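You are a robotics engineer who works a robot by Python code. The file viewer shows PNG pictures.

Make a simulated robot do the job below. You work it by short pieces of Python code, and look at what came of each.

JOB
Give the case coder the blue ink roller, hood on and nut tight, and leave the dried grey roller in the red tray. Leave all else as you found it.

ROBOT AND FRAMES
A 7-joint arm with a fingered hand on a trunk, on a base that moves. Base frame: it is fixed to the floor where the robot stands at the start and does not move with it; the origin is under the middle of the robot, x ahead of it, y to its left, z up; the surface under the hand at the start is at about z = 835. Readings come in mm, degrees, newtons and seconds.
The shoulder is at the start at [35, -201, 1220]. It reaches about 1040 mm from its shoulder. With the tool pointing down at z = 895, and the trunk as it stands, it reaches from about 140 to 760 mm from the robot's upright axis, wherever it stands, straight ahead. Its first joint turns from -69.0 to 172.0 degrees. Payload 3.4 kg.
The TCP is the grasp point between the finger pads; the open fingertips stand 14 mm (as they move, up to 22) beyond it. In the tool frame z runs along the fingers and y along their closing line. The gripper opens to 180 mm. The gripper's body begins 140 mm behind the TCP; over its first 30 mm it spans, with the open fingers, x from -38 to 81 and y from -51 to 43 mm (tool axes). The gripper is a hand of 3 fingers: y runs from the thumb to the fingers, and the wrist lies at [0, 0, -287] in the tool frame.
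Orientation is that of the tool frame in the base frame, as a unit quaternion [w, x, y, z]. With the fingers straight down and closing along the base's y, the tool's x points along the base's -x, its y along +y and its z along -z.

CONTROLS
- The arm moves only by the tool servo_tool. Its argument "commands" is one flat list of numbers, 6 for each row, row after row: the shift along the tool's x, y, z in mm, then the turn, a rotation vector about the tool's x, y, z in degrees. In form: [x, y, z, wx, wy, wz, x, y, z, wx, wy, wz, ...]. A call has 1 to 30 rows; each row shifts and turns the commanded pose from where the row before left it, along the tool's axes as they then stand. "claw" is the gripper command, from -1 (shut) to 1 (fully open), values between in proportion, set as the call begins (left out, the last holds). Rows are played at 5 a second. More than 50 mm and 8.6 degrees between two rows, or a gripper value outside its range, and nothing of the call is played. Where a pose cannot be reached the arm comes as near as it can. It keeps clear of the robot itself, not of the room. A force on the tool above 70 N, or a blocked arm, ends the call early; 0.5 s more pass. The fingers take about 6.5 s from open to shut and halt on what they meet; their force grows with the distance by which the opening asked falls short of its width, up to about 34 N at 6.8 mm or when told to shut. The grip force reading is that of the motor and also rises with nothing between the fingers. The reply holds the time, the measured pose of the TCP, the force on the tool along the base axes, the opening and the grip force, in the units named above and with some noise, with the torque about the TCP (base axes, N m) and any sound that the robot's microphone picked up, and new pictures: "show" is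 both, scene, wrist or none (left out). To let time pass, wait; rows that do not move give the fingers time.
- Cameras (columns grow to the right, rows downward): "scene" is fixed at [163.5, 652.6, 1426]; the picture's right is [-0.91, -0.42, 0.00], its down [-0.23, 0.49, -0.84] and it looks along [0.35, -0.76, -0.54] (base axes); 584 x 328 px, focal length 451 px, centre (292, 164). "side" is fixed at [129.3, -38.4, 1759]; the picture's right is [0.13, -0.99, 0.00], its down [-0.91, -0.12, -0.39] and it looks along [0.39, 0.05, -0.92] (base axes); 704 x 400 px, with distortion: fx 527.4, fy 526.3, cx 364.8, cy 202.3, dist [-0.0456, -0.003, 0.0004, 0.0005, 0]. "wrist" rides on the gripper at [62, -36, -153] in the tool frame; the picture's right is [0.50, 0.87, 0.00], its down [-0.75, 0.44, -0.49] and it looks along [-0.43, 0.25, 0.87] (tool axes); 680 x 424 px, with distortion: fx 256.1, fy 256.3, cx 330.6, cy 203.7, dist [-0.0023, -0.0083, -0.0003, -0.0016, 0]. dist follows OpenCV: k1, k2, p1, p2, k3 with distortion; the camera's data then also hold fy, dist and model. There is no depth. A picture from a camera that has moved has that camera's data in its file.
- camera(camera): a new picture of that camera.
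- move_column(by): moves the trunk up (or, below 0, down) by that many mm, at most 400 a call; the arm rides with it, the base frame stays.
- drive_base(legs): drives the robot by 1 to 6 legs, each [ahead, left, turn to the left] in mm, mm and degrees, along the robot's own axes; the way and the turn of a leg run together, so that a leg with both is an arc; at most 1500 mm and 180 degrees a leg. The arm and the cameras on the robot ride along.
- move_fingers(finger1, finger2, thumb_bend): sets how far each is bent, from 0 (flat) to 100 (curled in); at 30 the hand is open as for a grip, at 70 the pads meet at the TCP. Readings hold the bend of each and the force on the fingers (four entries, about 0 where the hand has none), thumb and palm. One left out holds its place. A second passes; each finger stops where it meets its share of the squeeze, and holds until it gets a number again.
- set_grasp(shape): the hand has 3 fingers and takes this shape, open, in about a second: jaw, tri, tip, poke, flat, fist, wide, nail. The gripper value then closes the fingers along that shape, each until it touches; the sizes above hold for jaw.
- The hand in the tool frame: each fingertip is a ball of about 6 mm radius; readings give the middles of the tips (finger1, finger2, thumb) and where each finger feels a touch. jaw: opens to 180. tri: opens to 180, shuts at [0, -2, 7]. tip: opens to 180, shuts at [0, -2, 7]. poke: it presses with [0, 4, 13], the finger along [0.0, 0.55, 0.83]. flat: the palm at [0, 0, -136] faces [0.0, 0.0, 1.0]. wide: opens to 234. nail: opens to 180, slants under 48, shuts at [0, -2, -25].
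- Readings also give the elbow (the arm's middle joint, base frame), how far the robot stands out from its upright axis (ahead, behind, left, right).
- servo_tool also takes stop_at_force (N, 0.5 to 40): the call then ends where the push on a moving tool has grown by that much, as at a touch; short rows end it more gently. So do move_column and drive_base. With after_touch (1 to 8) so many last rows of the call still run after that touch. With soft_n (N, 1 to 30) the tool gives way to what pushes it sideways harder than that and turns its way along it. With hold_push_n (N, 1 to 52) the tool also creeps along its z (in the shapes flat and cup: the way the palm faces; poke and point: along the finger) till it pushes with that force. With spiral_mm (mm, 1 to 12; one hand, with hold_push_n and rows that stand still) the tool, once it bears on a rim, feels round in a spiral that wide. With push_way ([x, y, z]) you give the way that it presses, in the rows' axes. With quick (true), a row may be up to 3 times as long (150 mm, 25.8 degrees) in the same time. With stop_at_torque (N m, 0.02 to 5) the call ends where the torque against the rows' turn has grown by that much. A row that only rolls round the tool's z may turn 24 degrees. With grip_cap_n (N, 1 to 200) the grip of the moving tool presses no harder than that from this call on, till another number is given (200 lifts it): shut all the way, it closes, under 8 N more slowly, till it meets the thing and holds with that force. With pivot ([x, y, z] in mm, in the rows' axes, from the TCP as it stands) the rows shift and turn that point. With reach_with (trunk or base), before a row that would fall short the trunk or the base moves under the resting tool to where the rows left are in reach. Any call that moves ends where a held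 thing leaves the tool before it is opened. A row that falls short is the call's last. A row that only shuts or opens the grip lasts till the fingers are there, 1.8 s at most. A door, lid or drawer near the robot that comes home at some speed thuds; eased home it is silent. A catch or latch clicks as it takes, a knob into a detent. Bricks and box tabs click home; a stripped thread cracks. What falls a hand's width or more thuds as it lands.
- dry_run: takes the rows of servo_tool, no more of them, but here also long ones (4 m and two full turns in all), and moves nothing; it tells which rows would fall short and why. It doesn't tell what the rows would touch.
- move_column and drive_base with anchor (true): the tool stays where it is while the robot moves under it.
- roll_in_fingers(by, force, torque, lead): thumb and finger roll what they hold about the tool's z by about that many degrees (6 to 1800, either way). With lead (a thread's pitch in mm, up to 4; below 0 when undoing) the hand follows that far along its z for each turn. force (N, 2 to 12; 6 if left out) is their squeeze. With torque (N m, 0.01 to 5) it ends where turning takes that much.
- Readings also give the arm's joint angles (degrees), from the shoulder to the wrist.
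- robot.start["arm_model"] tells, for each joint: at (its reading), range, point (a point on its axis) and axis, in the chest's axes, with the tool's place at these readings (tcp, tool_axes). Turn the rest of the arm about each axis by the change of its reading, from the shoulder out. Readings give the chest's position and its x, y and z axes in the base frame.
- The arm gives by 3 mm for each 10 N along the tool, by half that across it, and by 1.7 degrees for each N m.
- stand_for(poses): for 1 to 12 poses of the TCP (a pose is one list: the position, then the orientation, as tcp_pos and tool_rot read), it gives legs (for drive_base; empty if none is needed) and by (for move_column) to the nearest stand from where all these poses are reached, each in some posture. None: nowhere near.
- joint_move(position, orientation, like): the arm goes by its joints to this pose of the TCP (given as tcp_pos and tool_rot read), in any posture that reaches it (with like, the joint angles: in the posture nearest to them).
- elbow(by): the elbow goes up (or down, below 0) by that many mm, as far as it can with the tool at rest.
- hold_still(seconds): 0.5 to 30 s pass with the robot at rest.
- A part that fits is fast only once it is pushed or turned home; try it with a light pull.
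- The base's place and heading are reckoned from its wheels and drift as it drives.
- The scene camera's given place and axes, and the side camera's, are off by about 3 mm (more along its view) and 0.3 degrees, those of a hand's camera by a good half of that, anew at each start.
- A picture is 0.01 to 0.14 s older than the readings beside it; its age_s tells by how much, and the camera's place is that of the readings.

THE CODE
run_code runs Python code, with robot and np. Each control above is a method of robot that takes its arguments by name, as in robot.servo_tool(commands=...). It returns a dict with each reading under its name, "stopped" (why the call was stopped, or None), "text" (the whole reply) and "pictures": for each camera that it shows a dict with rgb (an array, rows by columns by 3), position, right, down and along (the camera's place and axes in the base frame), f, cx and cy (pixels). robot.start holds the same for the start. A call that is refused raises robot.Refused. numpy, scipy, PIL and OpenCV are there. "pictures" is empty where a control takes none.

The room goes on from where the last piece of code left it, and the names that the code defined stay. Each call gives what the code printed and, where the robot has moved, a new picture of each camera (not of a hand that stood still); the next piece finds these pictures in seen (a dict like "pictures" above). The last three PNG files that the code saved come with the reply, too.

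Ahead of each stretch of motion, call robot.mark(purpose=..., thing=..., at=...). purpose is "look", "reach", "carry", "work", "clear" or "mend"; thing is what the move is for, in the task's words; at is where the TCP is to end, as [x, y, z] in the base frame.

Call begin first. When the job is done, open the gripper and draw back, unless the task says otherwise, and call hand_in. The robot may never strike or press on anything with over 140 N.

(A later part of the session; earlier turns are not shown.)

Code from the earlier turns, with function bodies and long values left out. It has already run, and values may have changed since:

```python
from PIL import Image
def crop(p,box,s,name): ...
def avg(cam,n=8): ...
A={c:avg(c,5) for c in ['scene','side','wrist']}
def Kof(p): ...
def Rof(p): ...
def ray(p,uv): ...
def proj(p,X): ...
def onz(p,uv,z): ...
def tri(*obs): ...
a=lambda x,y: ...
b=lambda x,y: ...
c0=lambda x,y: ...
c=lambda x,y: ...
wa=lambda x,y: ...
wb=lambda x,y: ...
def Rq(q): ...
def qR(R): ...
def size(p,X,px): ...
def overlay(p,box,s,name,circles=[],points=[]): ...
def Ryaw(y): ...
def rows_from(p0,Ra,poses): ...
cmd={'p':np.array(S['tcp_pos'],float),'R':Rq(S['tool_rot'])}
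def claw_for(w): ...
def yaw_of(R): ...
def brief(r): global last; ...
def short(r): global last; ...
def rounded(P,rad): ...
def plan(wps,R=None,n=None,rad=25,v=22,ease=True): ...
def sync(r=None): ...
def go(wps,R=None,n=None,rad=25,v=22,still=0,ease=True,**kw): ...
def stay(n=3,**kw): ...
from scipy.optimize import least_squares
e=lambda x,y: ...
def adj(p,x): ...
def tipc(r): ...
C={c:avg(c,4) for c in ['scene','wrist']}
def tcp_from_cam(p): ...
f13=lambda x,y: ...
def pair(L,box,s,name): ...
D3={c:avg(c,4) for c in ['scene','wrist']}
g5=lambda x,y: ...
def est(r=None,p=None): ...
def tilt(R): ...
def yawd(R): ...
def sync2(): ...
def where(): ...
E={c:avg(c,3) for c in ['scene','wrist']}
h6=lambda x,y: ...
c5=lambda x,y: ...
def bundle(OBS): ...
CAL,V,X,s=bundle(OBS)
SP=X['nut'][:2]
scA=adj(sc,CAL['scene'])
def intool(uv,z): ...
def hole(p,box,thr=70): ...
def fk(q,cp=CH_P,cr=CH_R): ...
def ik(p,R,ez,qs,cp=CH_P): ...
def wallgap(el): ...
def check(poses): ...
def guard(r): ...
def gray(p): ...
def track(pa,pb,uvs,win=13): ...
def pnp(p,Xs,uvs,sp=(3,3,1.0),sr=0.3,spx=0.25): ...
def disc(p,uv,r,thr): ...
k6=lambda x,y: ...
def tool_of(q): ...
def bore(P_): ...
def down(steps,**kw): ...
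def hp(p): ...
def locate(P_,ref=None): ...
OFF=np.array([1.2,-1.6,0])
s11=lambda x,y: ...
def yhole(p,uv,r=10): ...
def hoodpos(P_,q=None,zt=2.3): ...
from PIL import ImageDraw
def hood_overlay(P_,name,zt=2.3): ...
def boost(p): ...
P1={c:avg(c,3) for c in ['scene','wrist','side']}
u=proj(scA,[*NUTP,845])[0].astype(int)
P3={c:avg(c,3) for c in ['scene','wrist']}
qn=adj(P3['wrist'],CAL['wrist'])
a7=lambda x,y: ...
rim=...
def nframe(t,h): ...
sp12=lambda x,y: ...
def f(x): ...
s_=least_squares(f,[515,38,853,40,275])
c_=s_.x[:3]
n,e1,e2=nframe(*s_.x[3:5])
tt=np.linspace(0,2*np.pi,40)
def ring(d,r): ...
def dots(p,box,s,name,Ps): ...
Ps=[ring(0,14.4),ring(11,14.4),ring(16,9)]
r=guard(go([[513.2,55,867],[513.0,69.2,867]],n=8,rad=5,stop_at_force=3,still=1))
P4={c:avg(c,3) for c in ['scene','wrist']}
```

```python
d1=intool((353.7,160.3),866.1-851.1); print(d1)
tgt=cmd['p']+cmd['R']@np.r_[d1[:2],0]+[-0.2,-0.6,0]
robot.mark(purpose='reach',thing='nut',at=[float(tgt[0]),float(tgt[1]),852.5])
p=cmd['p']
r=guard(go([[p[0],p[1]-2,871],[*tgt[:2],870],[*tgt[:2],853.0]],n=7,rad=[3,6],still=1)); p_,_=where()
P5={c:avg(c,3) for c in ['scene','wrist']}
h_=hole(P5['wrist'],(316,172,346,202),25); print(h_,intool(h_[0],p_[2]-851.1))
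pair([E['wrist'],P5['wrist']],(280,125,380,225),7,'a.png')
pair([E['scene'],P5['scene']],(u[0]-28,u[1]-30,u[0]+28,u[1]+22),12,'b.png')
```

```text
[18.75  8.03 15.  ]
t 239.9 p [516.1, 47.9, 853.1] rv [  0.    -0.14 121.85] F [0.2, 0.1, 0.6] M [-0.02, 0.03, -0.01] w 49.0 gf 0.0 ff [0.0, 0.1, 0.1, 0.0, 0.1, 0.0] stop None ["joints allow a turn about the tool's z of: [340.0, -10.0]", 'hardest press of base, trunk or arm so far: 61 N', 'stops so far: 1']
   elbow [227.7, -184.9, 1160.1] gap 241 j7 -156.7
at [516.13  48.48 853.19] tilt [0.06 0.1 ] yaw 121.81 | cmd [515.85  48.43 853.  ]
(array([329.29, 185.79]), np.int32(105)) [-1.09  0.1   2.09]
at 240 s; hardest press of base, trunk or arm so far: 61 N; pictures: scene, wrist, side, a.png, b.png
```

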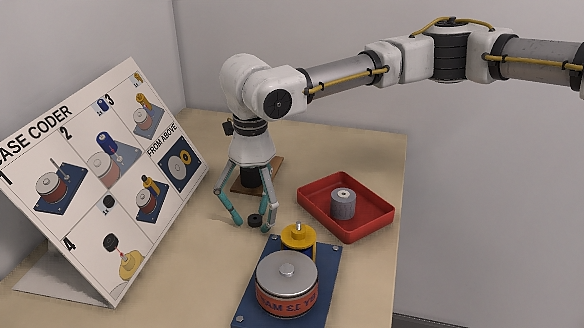

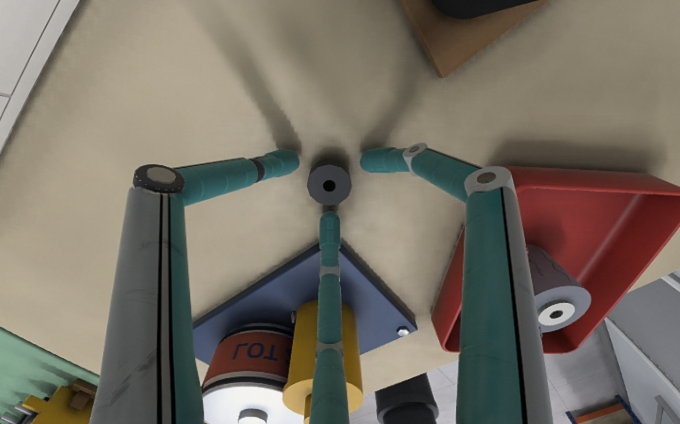

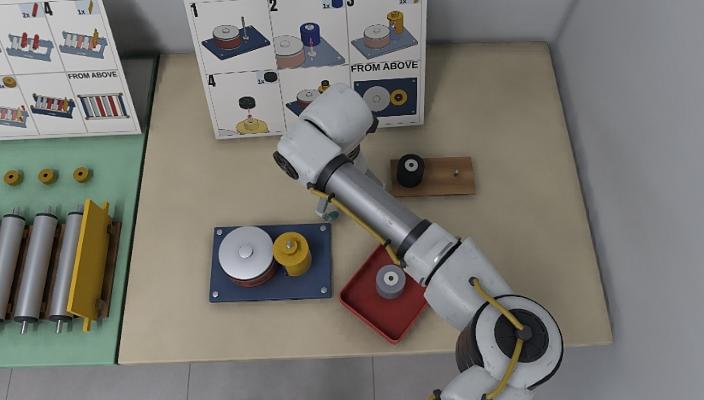

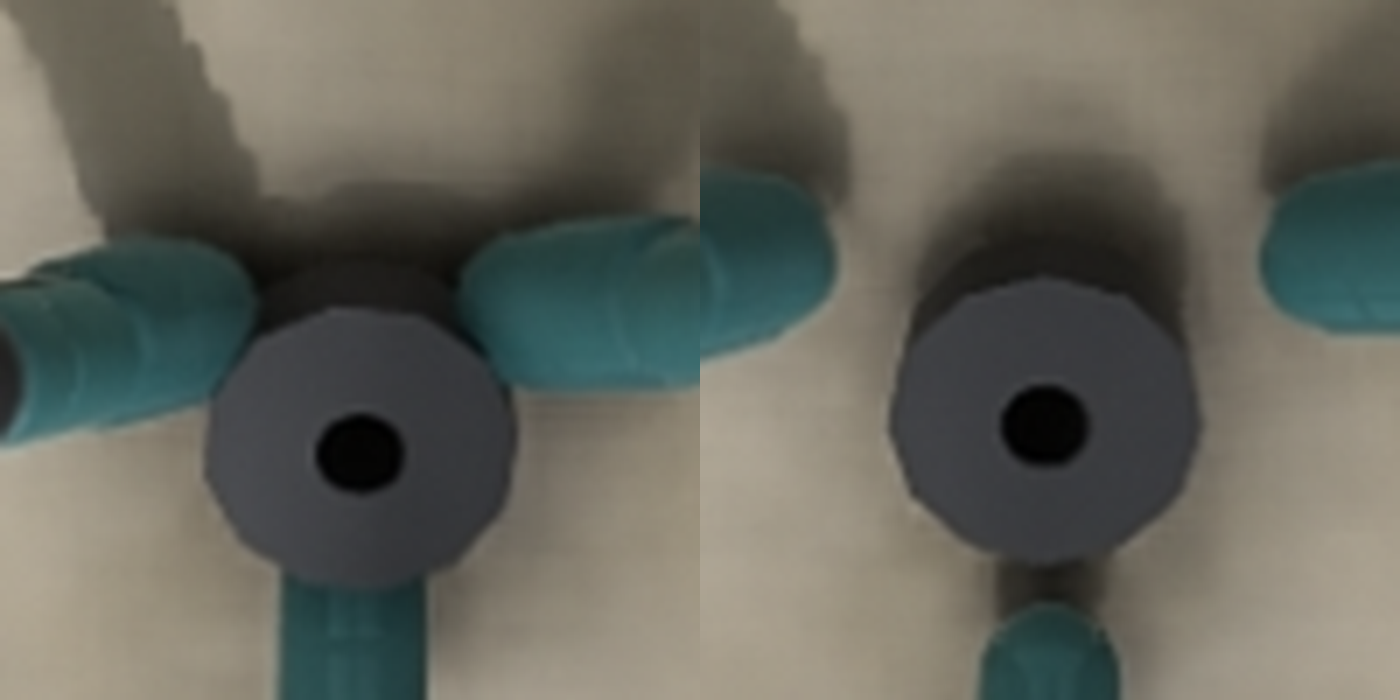

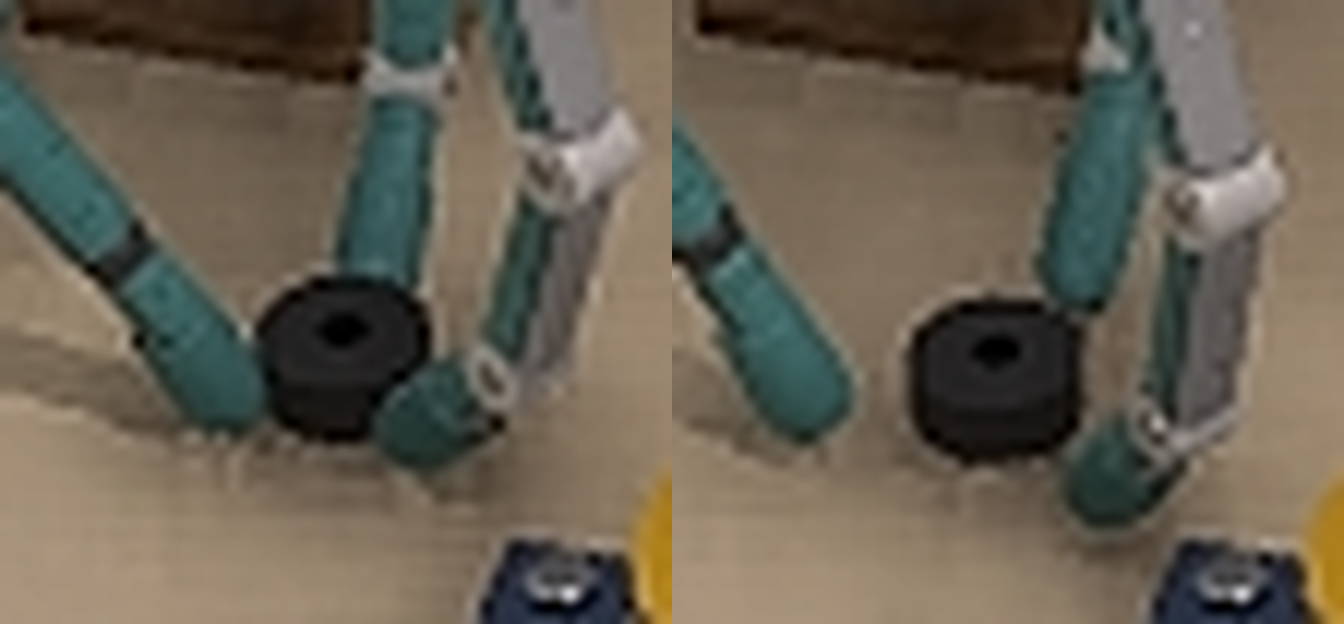

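```python
r=guard(go([cmd['p']+[-0.2,0.3,-1.4]],n=1,still=4,claw=-1,grip_cap_n=10)); tipc(r); p_,_=where()
P6={c:avg(c,3) for c in ['scene','wrist']}
h_=hole(P6['wrist'],(316,172,346,202),25); print(h_,intool(h_[0],p_[2]-851.1))
pair([E['wrist'],P6['wrist']],(280,125,380,225),7,'a.png')
pair([P5['scene'],P6['scene']],(u[0]-28,u[1]-30,u[0]+28,u[1]+22),12,'b.png')
```

```text
t 241.4 p [515.6, 48.1, 850.5] rv [  0.    -0.14 121.85] F [-1.1, 0.1, -0.6] M [0.01, 0.0, 0.02] w 26.3 gf 7.2 ff [5.5, 4.9, 0.0, 0.0, 5.6, 0.0] stop None ['mean force: [-0.17, -0.12, 0.3]', 'touch: [[14.9, 8.3, 6.8], [-10.7, 8.4, 6.3], [0.8, -13.8, 7.5]]', "joints allow a turn about the tool's z of: [340.0, -10.0]", 'hardest press of base, trunk or arm so far: 61 N', 'stops so far: 1']
   elbow [227.7, -184.9, 1160.1] gap 241 j7 -156.6
tips [[17.7, 10.5, 7.1], [-14.3, 8.4, 6.6], [-0.2, -17.7, 6.7]] centre tool [2.29 0.5  6.8 ] r 18.37 world [516.39  45.9  843.7 ]
at [515.78  48.41 851.02] tilt [0.07 0.08] yaw 121.79 | cmd [515.65  48.73 851.6 ]
(array([331.69, 185.07]), np.int32(112)) [ 1.05  0.7  -0.08]
at 241 s; hardest press of base, trunk or arm so far: 61 N; pictures: scene, wrist, side, a.png, b.png
```

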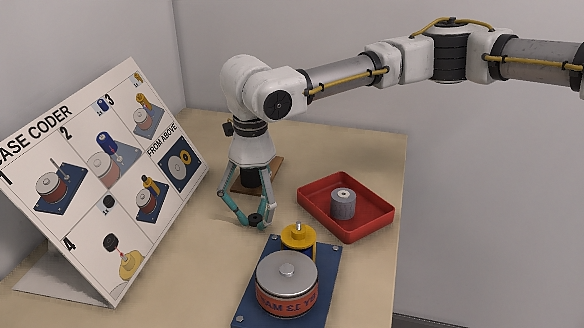

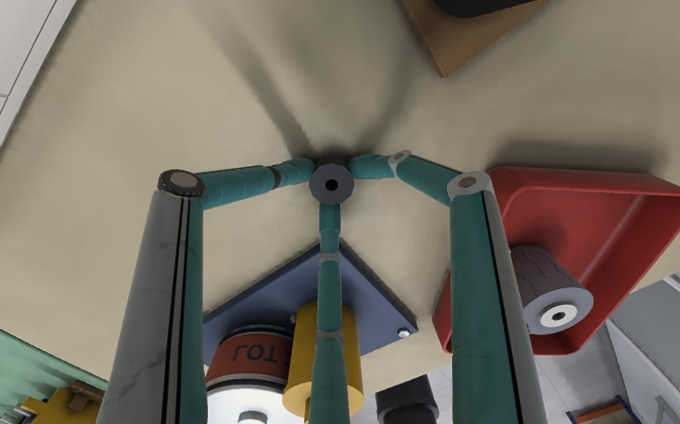

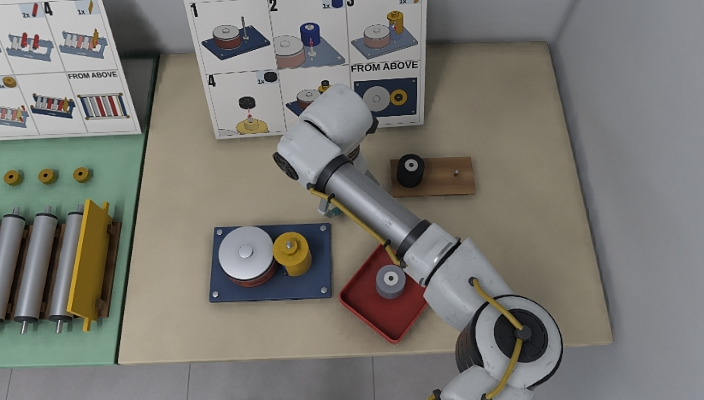

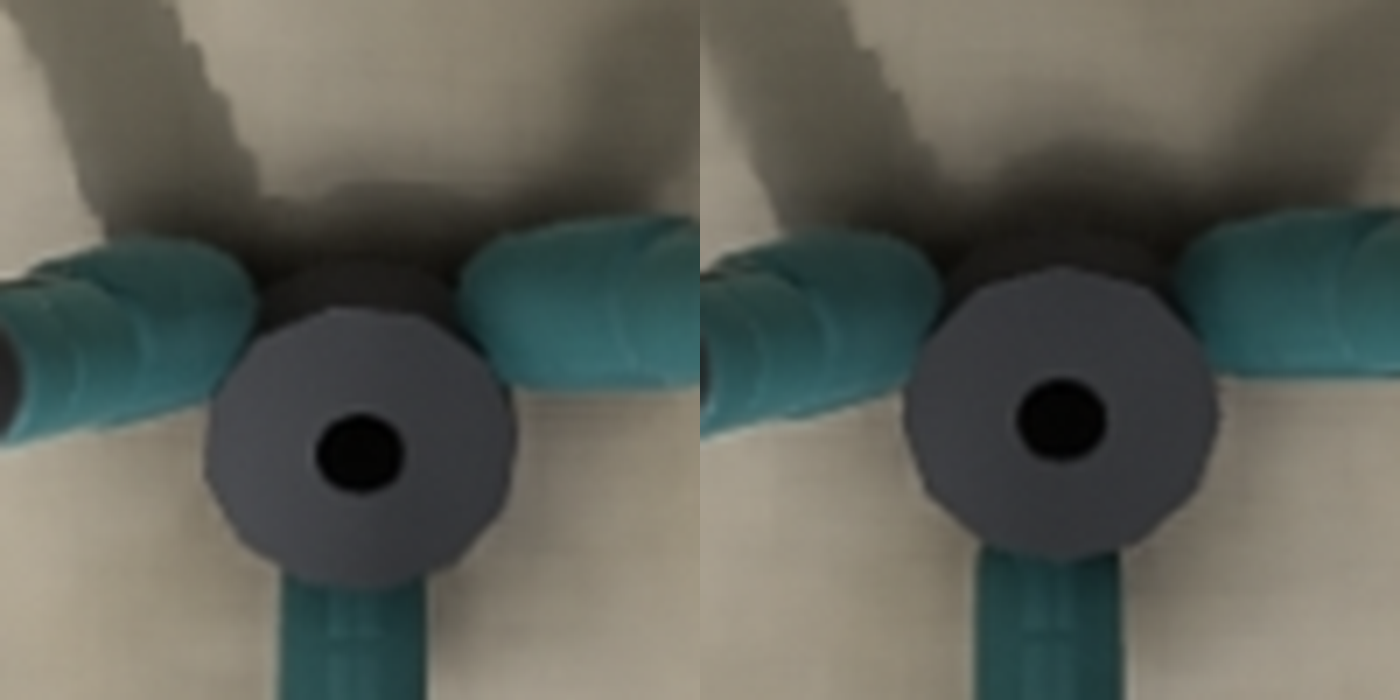

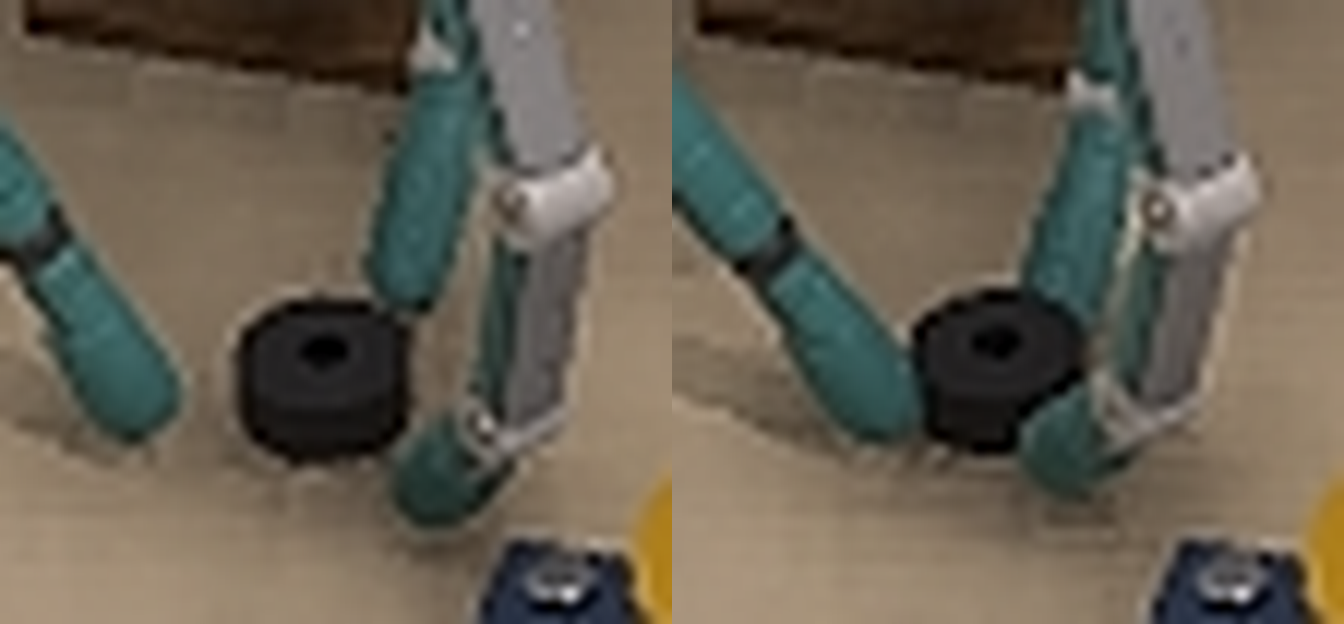

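```python
robot.mark(purpose='carry',thing='nut',at=[390.4,122.4,950])
p=cmd['p']; t2=np.array([390.2,122.6])
guard(go([[p[0],p[1],968],[*t2,984],[*t2,963]],Ryaw(130.35),n=17,rad=[60,16],still=1)); where()
def nutpos(P_,zt=-0.1):
    q=locate(P_); t_,R_=tool_of(q); hw=hole(P_['wrist'],(316,172,346,202),25)[0]
    Xt=t_+R_@intool(hw,zt); us=proj(scA,Xt)[0]
    x0,y0=int(us[0])-4,int(us[1])-3; g=P_['scene']['rgb'][y0:y0+7,x0:x0+9].astype(float).mean(2); w_=np.clip(np.percentile(g,60)-4-g,0,None)
    hs=np.array([x0+.5+w_.sum(0)@np.arange(9)/w_.sum(),y0+.5+w_.sum(1)@np.arange(7)/w_.sum()])
    b_=tri((q,tuple(hw)),(scA,tuple(hs))); e_=SP-(Xt[:2]+b_[0][:2])/2
    print('tcp',t_,'px',hw,hs,'by tool',Xt,'tri',b_,'err',e_); return e_
Q1={c:avg(c,4) for c in ['scene','wrist']}
e_=nutpos(Q1)
pair([P6['wrist'],Q1['wrist']],(280,125,380,225),7,'a.png')
crop(Q1['scene'],(268,190,333,260),13,'b.png')
```

```text
t 245.3 p [389.6, 122.3, 963.2] rv [  0.14  -0.14 130.2 ] F [0.3, -0.3, -0.9] M [-0.02, -0.03, -0.05] w 26.8 gf 6.8 ff [6.4, 5.2, 0.1, 0.1, 6.2, 0.1] stop None ['touch: [[15.1, 6.9, 6.1], [-9.8, 7.7, 6.6], [0.9, -13.1, 6.1]]', "joints allow a turn about the tool's z of: [310.0, -30.0]", 'hardest press of base, trunk or arm so far: 61 N', 'stops so far: 1']
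   elbow [219.2, -202.4, 1207.8] gap 225 j7 -141.0
at [390.1  122.53 962.57] tilt [-0.02  0.14] yaw 130.27 | cmd [390.2 122.6 963. ]
pnp n 12 [-1.06 -0.37  2.14  0.02  0.18 -0.07] rms 0.47
tcp [388.2  124.01 964.21] px [332.16 185.7 ] [299.38 210.79] by tool [387.81 122.62 964.3 ] tri (array([388.39, 122.37, 965.63]), [0.04, 0.04]) err [1.1  0.33]
at 245 s; hardest press of base, trunk or arm so far: 61 N; pictures: scene, wrist, side, a.png, b.png
```

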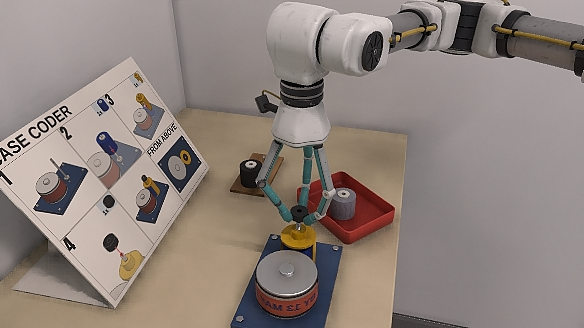

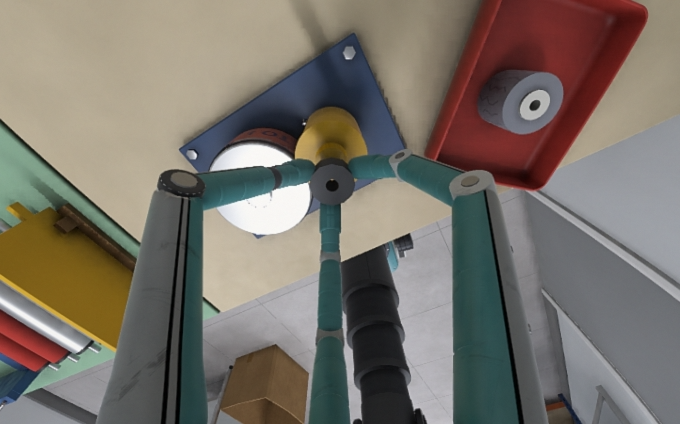

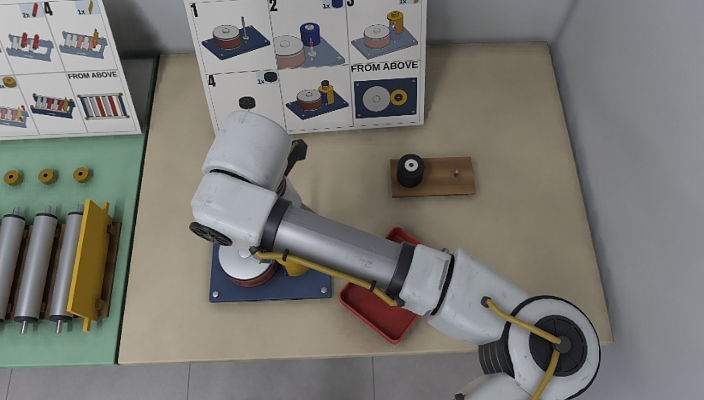

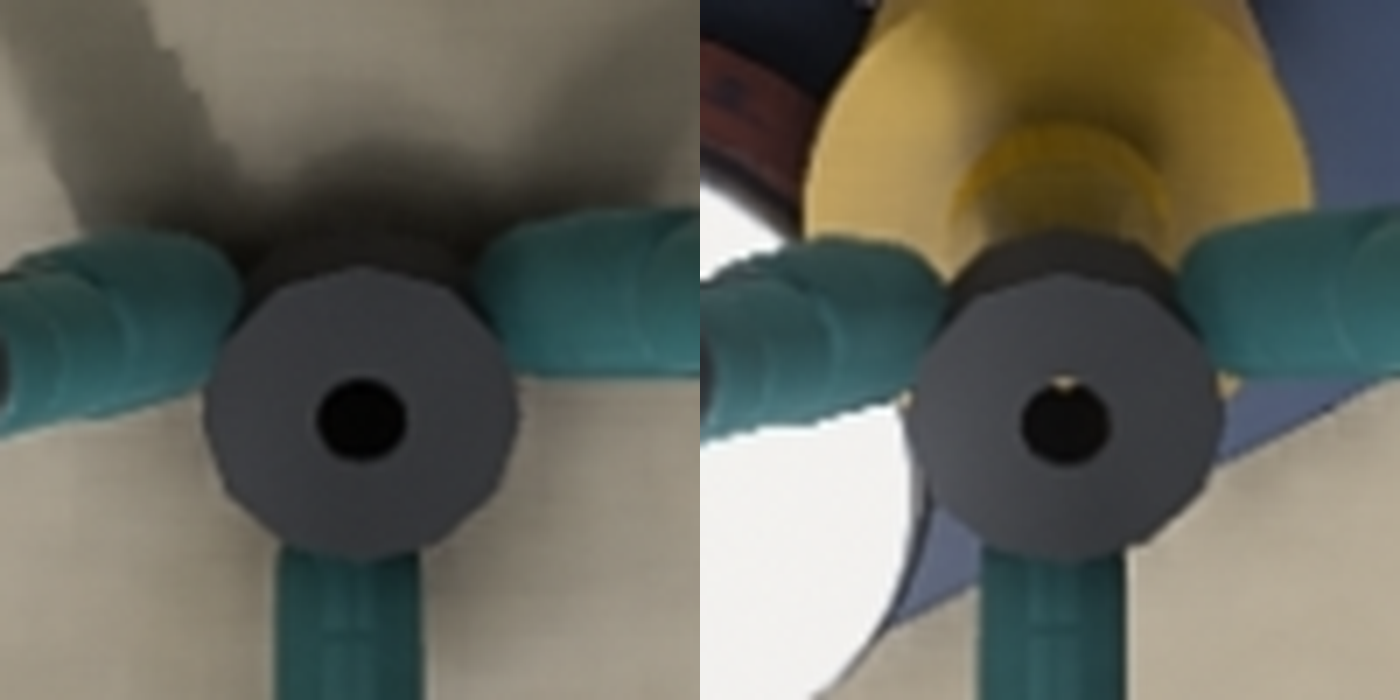

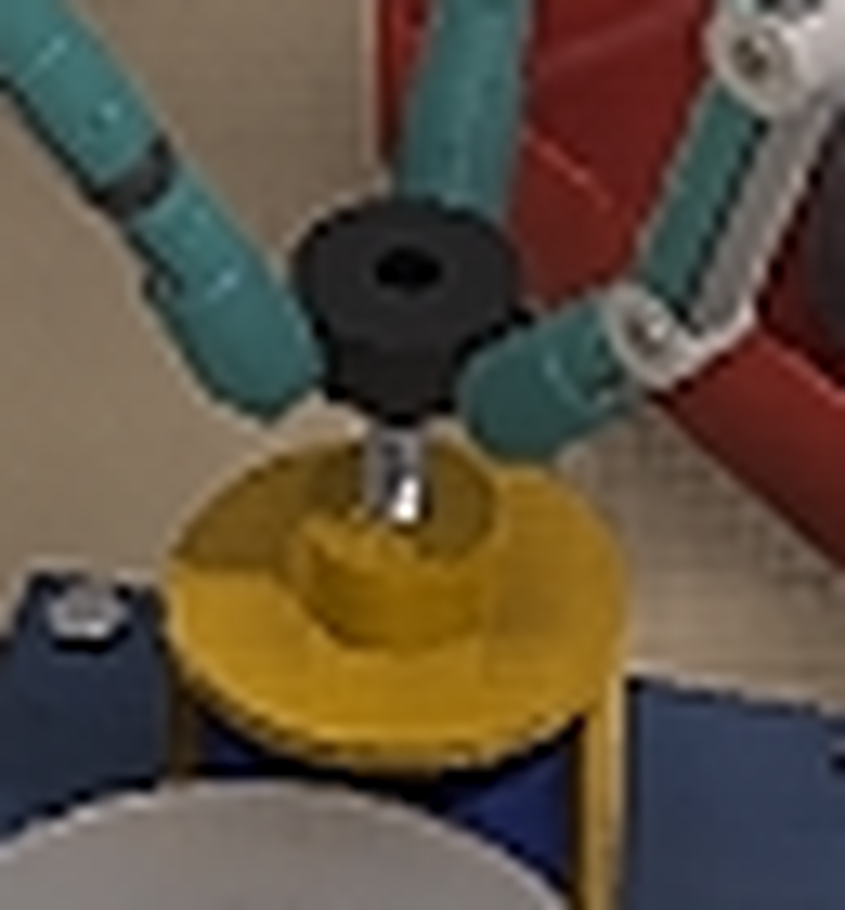

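```python
guard(go([cmd['p']+[1.1,0.25,-3.5]],n=2,still=1))
Q2={c:avg(c,4) for c in ['scene','wrist']}
e_=nutpos(Q2)
if np.linalg.norm(e_)<1.3:
    p0=cmd['p'].copy()
    poses=[(p0+[e_[0]*.7,e_[1]*.7,-dz],cmd['R']) for dz in np.cumsum([0.6,1,1.2,1.4,1.5,1.5,1.5,1.5,1.5,1.5,1.5])]
    r=robot.servo_tool(commands=rows_from(cmd['p'],cmd['R'],poses),stop_at_force=2.5); cmd['p']=poses[-1][0]; guard(short(r)); where()
Q3={c:avg(c,4) for c in ['scene','wrist']}
pair([D3['wrist'],Q3['wrist']],(290,140,370,230),9,'a.png')
pair([D3['scene'],Q3['scene']],(275,195,325,255),14,'b.png')
```

```text
t 246.1 p [390.7, 122.1, 958.3] rv [  0.14  -0.14 130.2 ] F [0.7, 0.1, -0.3] M [0.02, 0.01, -0.02] w 26.8 gf 6.8 ff [6.5, 5.2, 0.0, 0.0, 6.0, 0.1] stop None ['touch: [[15.5, 7.2, 6.4], [-10.0, 8.6, 6.5], [0.9, -13.2, 5.8]]', "joints allow a turn about the tool's z of: [310.0, -30.0]", 'hardest press of base, trunk or arm so far: 61 N', 'stops so far: 1']
   elbow [223.6, -202.9, 1206.1] gap 224 j7 -141.1
pnp n 11 [ 1.23  0.72  0.62  0.03 -0.05 -0.05] rms 0.42
tcp [389.37 125.5  959.45] px [332.25 185.63] [298.43 213.29] by tool [389.01 124.03 959.54] tri (array([389.55, 123.72, 960.99]), [0.15, 0.15]) err [-0.08 -1.05]
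t 248.9 p [389.9, 121.1, 947.0] rv [  0.14  -0.43 130.31] F [-1.0, 0.2, 1.9] M [0.02, -0.02, 0.02] w 26.1 gf 7.9 ff [7.2, 6.9, 0.1, 0.1, 6.7, 0.1] stop stopped in row 11: the force on the tool changed by as much as was asked; the commanded pose now lies on the row's line, as far along as the tool got ['touch: [[14.7, 7.8, 6.2], [-10.3, 7.9, 7.1], [1.2, -14.7, 7.1]]', "joints allow a turn about the tool's z of: [310.0, -30.0]", 'hardest press of base, trunk or arm so far: 61 N', 'stops so far: 1', "stopped in row 11: the force on the tool changed by as much as was asked; the commanded pose now lies on the row's line, as far along as the tool got"]
   elbow [223.0, -202.3, 1201.7] gap 225 j7 -141.4
at [389.9  121.89 947.25] tilt [-0.01  0.31] yaw 130.29 | cmd [391.25 122.11 944.8 ]
at 249 s; hardest press of base, trunk or arm so far: 61 N; pictures: scene, wrist, side, a.png, b.png
```

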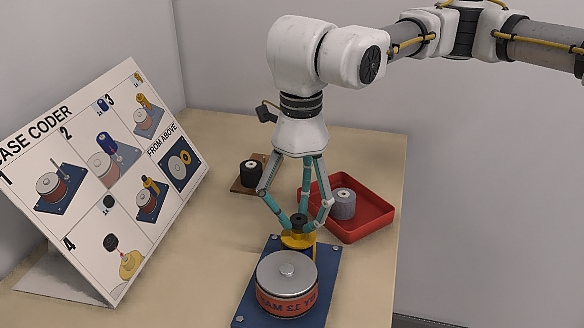

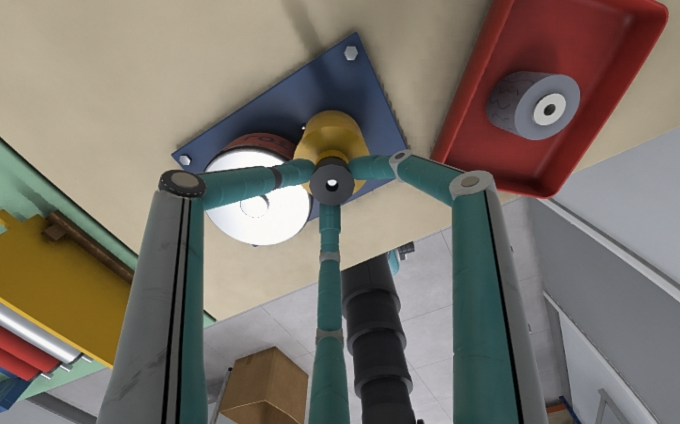

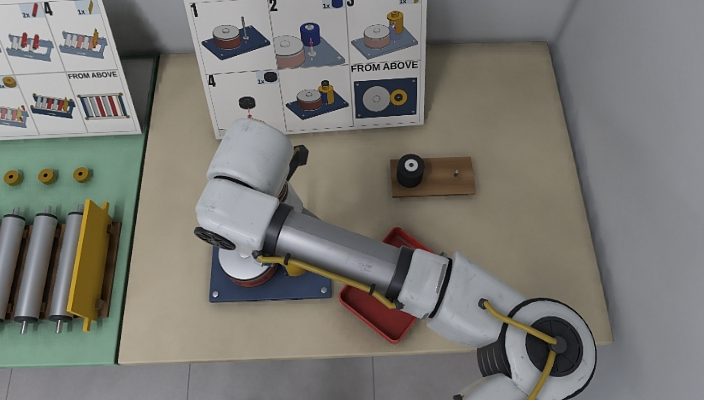

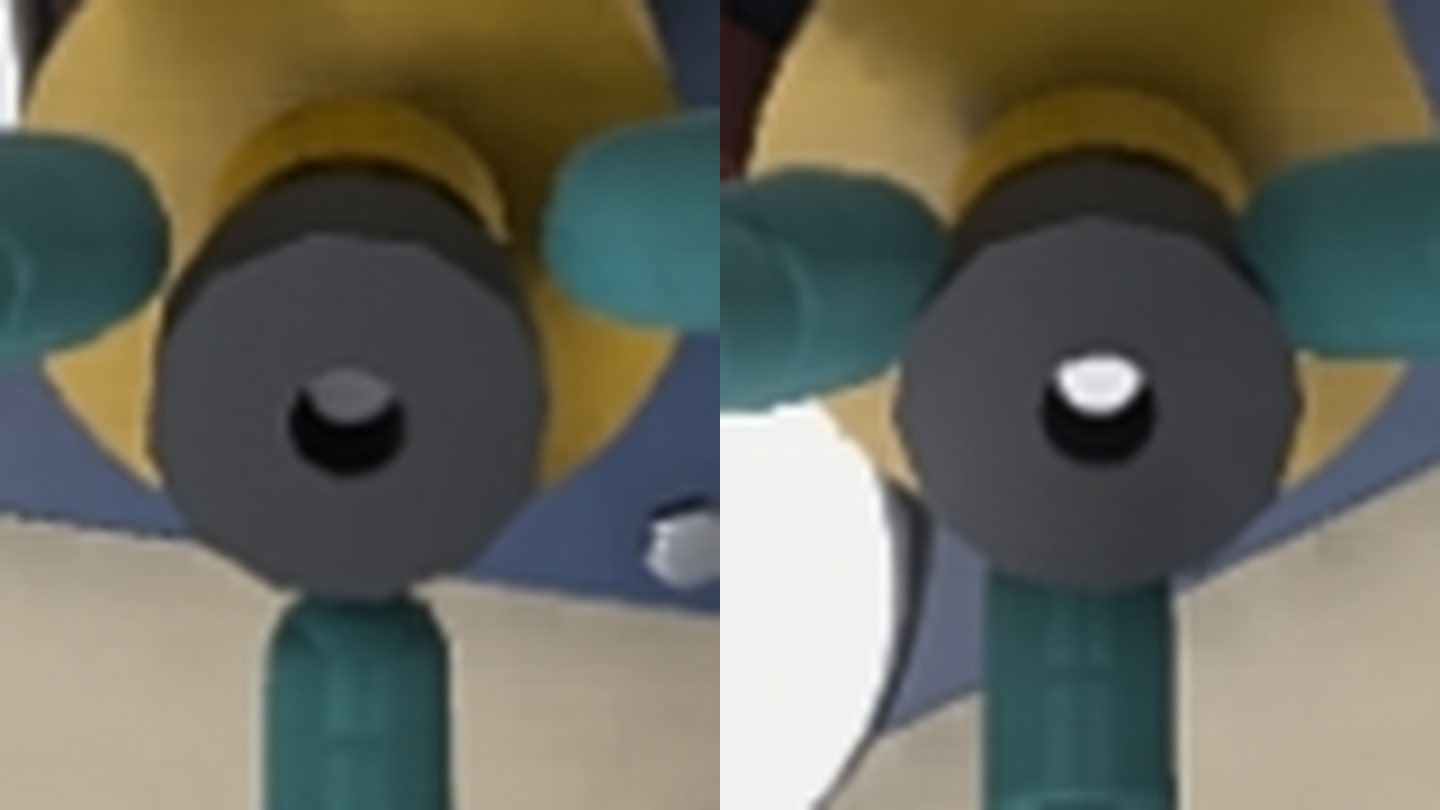

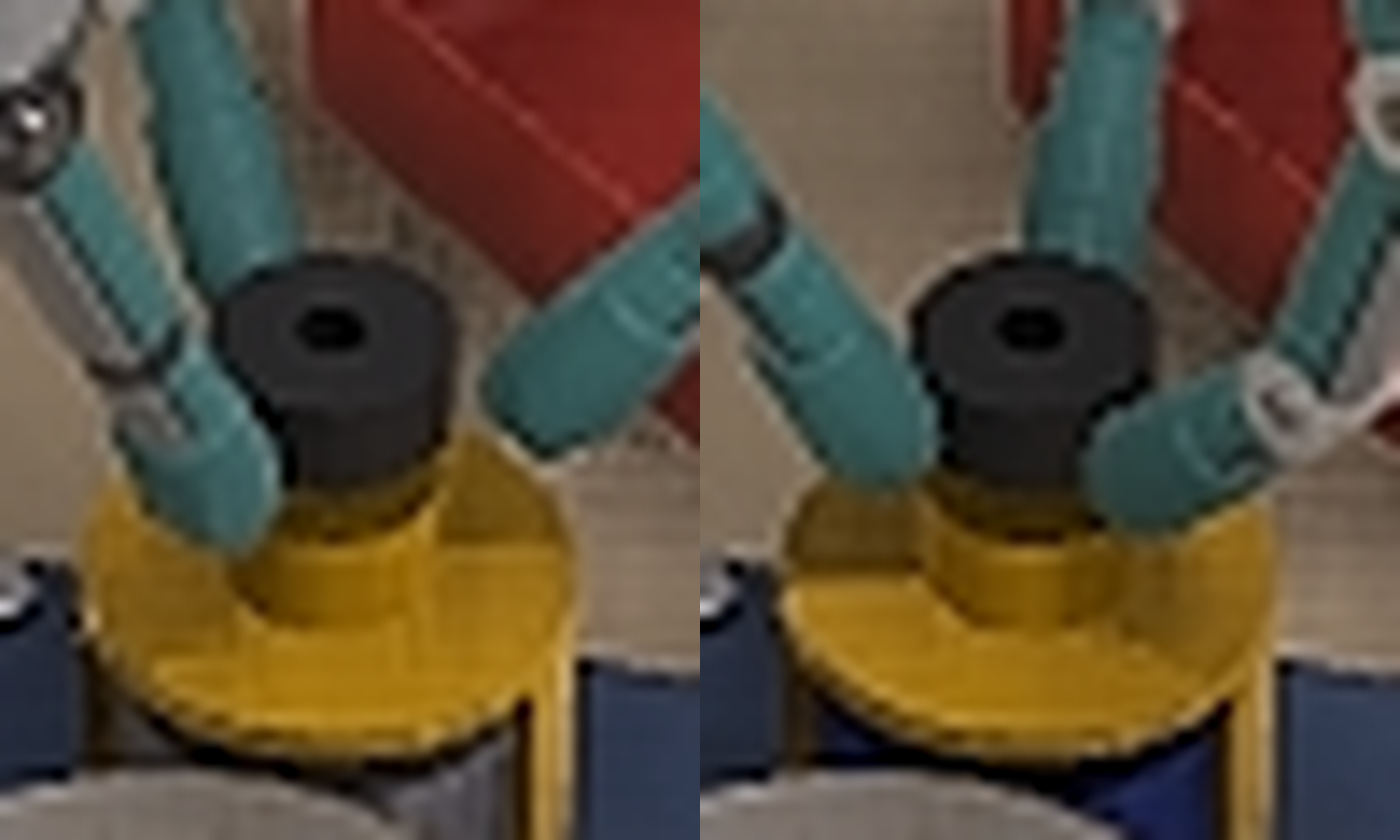

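```python
robot.mark(purpose='work',thing='nut',at=[390,121.5,941.5])
r=brief(robot.roll_in_fingers(by=1080,force=9,lead=1.5,torque=0.25)); tipc(r); guard(r)
T1={c:avg(c,4) for c in ['scene','wrist']}
pair([Q3['wrist'],T1['wrist']],(290,140,370,230),9,'a.png')
pair([C['scene'],T1['scene']],(275,195,325,255),14,'b.png')
for D in (A,Q3,T1):
    print(np.round(D['scene']['rgb'].astype(float)[211:238,297:300].mean(1)[:,0]).astype(int).tolist())
```

```text
t: 301.9
tcp_pos: [390.9, 118.1, 940.5]
tool_rot: [0.001, 0.419, 0.908, -0.001]
ft_force: [0.0, -0.8, -0.9]
mean force: [0.52, -0.18, -0.92]
moment: [-0.01, 0.0, 0.0]
gripper_width: 37.2
gripper_force: 0.2
shape: tip
bend: [62.0, 62.0, 62.0]
finger forces: [0.0, 0.0, 0.1, 0.1, 0.0, 0.0]
fingertips: [[21.3, 12.7, 6.3], [-21.4, 11.7, 7.6], [-0.7, -25.2, 7.2]]
joint angles: [70.1, 30.6, -61.8, 114.5, 77.6, -112.3, 36.2]
elbow: [214.6, -176.8, 1101.6]
trunk travel left (down, up): [-330.0, 213.0]
robot x, y, heading: [-148.2, 196.6, 0.3]
stands out: [606.0, 288.0, 268.0, 455.0]
chest position: [-123.6, 192.6, 1223.3]
chest axes: [[0.9986, -0.0004, -0.0523], [0.0006, 1.0, 0.0035], [0.0523, -0.0035, 0.9986]]
hardest press of base, trunk or arm so far: 61 N
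stops so far: 1
fingers rolled: 1080.0
strokes: 7
rotvec [ -0.12  -0.12 -49.54]
--
tips [[21.3, 12.7, 6.3], [-21.4, 11.7, 7.6], [-0.7, -25.2, 7.2]] centre tool [ 0.25 -0.41  7.03] r 24.8 world [390.43 118.   933.47]
   elbow [214.6, -176.8, 1101.6] gap 251 j7 36.2
[131, 139, 132, 153, 71, 39, 47, 48, 18, 39, 142, 93, 35, 45, 46, 47, 37, 40, 40, 40, 43, 41, 28, 168, 148, 140, 141]
[64, 75, 23, 35, 38, 44, 2, 7, 1, 40, 39, 38, 39, 32, 29, 30, 30, 30, 31, 47, 52, 57, 49, 143, 129, 125, 126]
[84, 89, 88, 86, 31, 39, 41, 39, 2, 42, 147, 26, 41, 39, 44, 25, 22, 20, 18, 21, 55, 64, 71, 76, 77, 76, 79]
at 302 s; hardest press of base, trunk or arm so far: 61 N; pictures: scene, wrist, side, a.png, b.png
```

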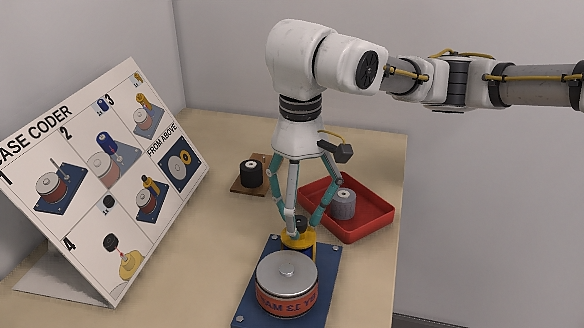

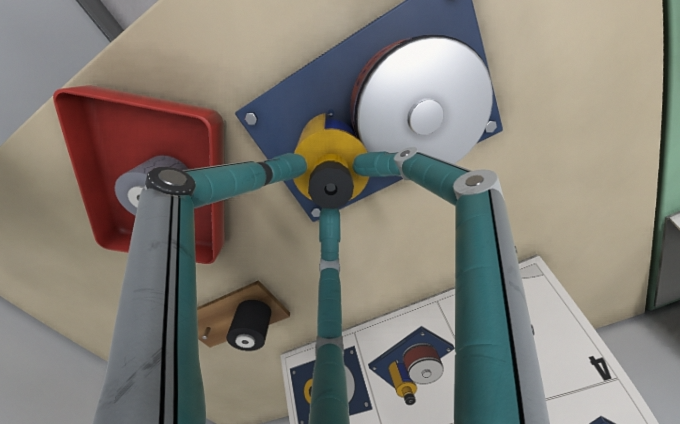

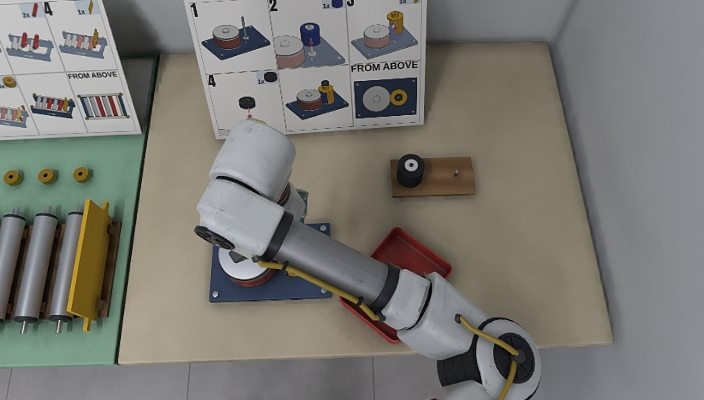

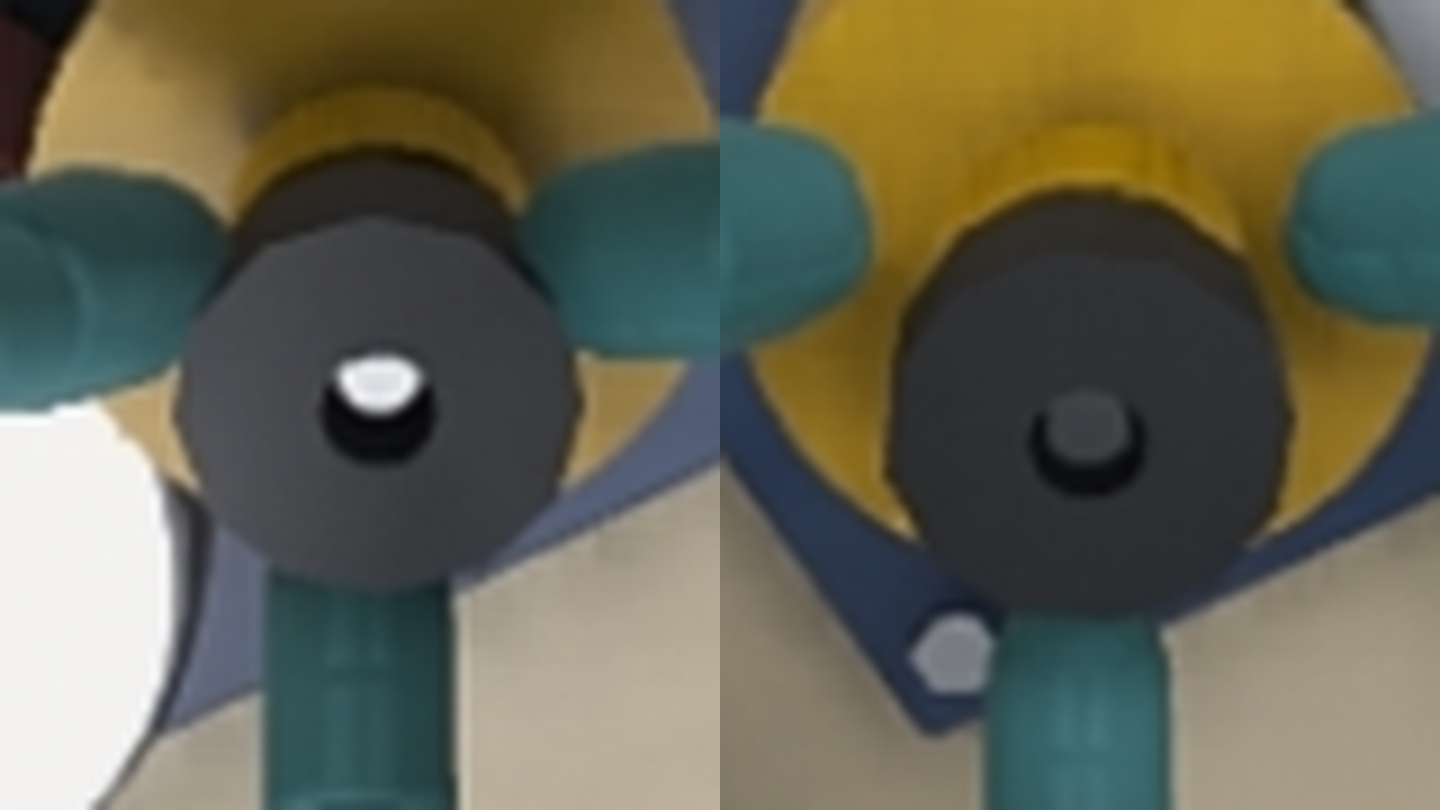

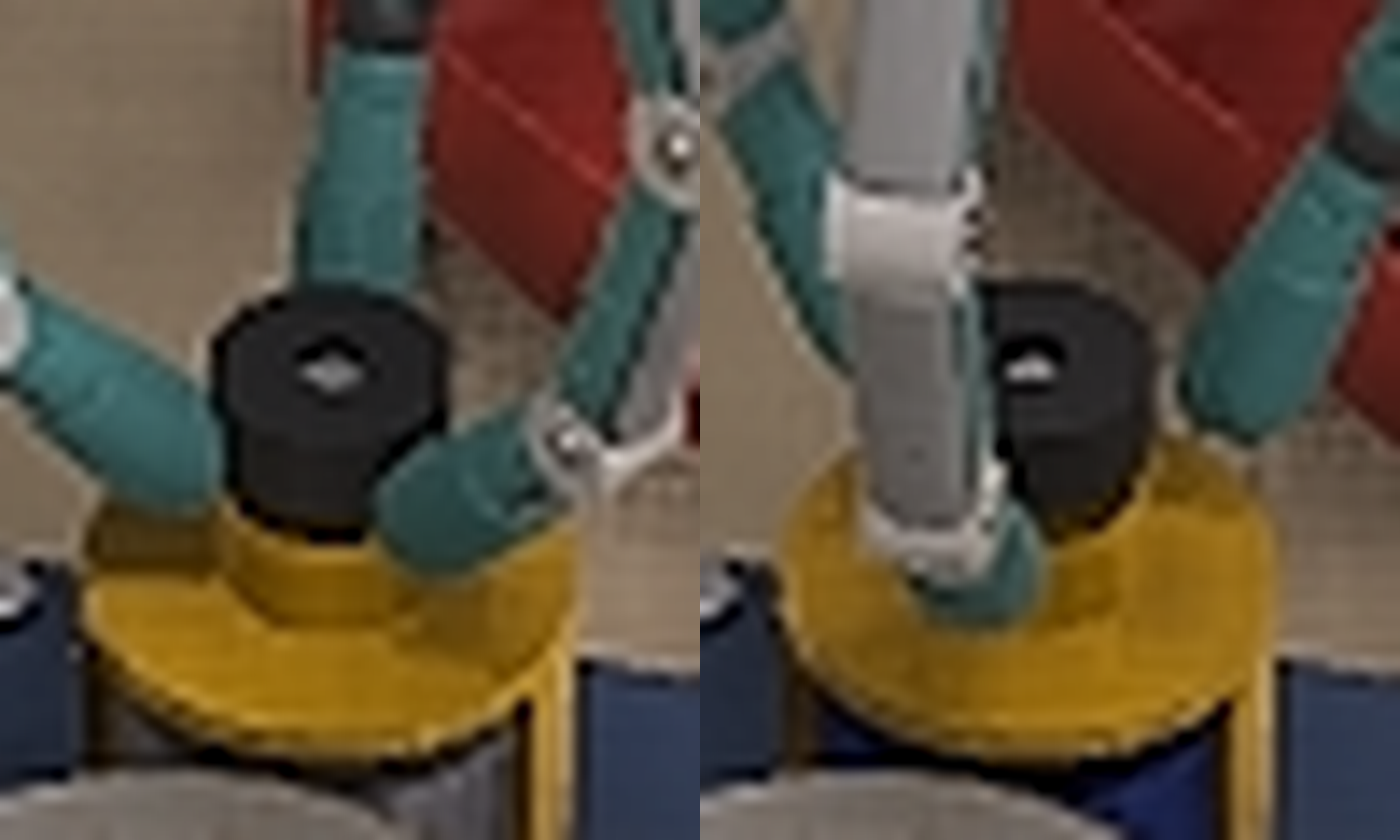

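```python
sync2()
guard(go([cmd['p']+[0,0,4]],n=1))
r=brief(robot.roll_in_fingers(by=540,force=10,lead=1.5,torque=0.25)); tipc(r); guard(r)
T2={c:avg(c,4) for c in ['scene','wrist']}
pair([C['wrist'],T2['wrist']],(290,140,370,230),9,'a.png')
pair([C['scene'],T2['scene']],(275,195,325,255),14,'b.png')
for D in (A,T2):
    print(np.round(D['scene']['rgb'].astype(float)[211:238,297:300].mean(1)[:,0]).astype(int).tolist())
```

```text
sync [390.75 118.77 940.95] tilt [-0.02 -0.09] yaw -49.58
t 302.5 p [391.7, 120.1, 945.4] rv [ -0.12  -0.12 -49.54] F [-0.4, 0.4, 0.9] M [-0.02, -0.03, -0.02] w 36.9 gf 0.1 ff [0.0, 0.0, 0.0, 0.0, 0.1, 0.1] stop None ["joints allow a turn about the tool's z of: [130.0, -210.0]", 'hardest press of base, trunk or arm so far: 61 N', 'stops so far: 1']
   elbow [218.2, -179.8, 1110.4] gap 248 j7 36.7
t: 333.7
tcp_pos: [390.2, 119.4, 943.2]
tool_rot: [0.0, 0.846, 0.532, 0.001]
ft_force: [1.1, -0.2, -0.2]
mean force: [0.14, -0.91, 0.02]
moment: [0.02, 0.0, 0.02]
gripper_width: 35.3
gripper_force: 0.1
shape: tip
bend: [62.0, 62.0, 62.0]
finger forces: [0.1, 0.0, 0.0, 0.0, 0.1, 0.0]
fingertips: [[21.5, 11.2, 7.7], [-19.5, 12.7, 6.4], [0.3, -24.1, 6.5]]
joint angles: [68.5, 29.8, -59.9, 114.7, 76.6, -114.1, 102.0]
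elbow: [213.5, -170.5, 1093.9]
trunk travel left (down, up): [-330.0, 212.0]
robot x, y, heading: [-148.1, 196.6, 0.3]
stands out: [597.0, 288.0, 268.0, 451.0]
chest position: [-123.7, 192.6, 1223.7]
chest axes: [[0.9986, -0.0004, -0.052], [0.0006, 1.0, 0.0035], [0.052, -0.0035, 0.9986]]
hardest press of base, trunk or arm so far: 61 N
stops so far: 1
fingers rolled: 427.0
strokes: 5
stopped: the twist at the wrist rose to the torque asked for
rotvec [   0.14   -0.   -115.67]
--
tips [[21.5, 11.2, 7.7], [-19.5, 12.7, 6.4], [0.3, -24.1, 6.5]] centre tool [ 0.55 -0.24  6.87] r 23.86 world [390.24 120.01 936.33]
   elbow [213.5, -170.5, 1093.9] gap 258 j7 102.0
[131, 139, 132, 153, 71, 39, 47, 48, 18, 39, 142, 93, 35, 45, 46, 47, 37, 40, 40, 40, 43, 41, 28, 168, 148, 140, 141]
[79, 81, 69, 68, 40, 33, 38, 40, 12, 40, 144, 91, 24, 37, 37, 38, 29, 32, 32, 32, 34, 33, 22, 141, 124, 116, 118]
at 334 s; hardest press of base, trunk or arm so far: 61 N; pictures: scene, wrist, side, a.png, b.png
```

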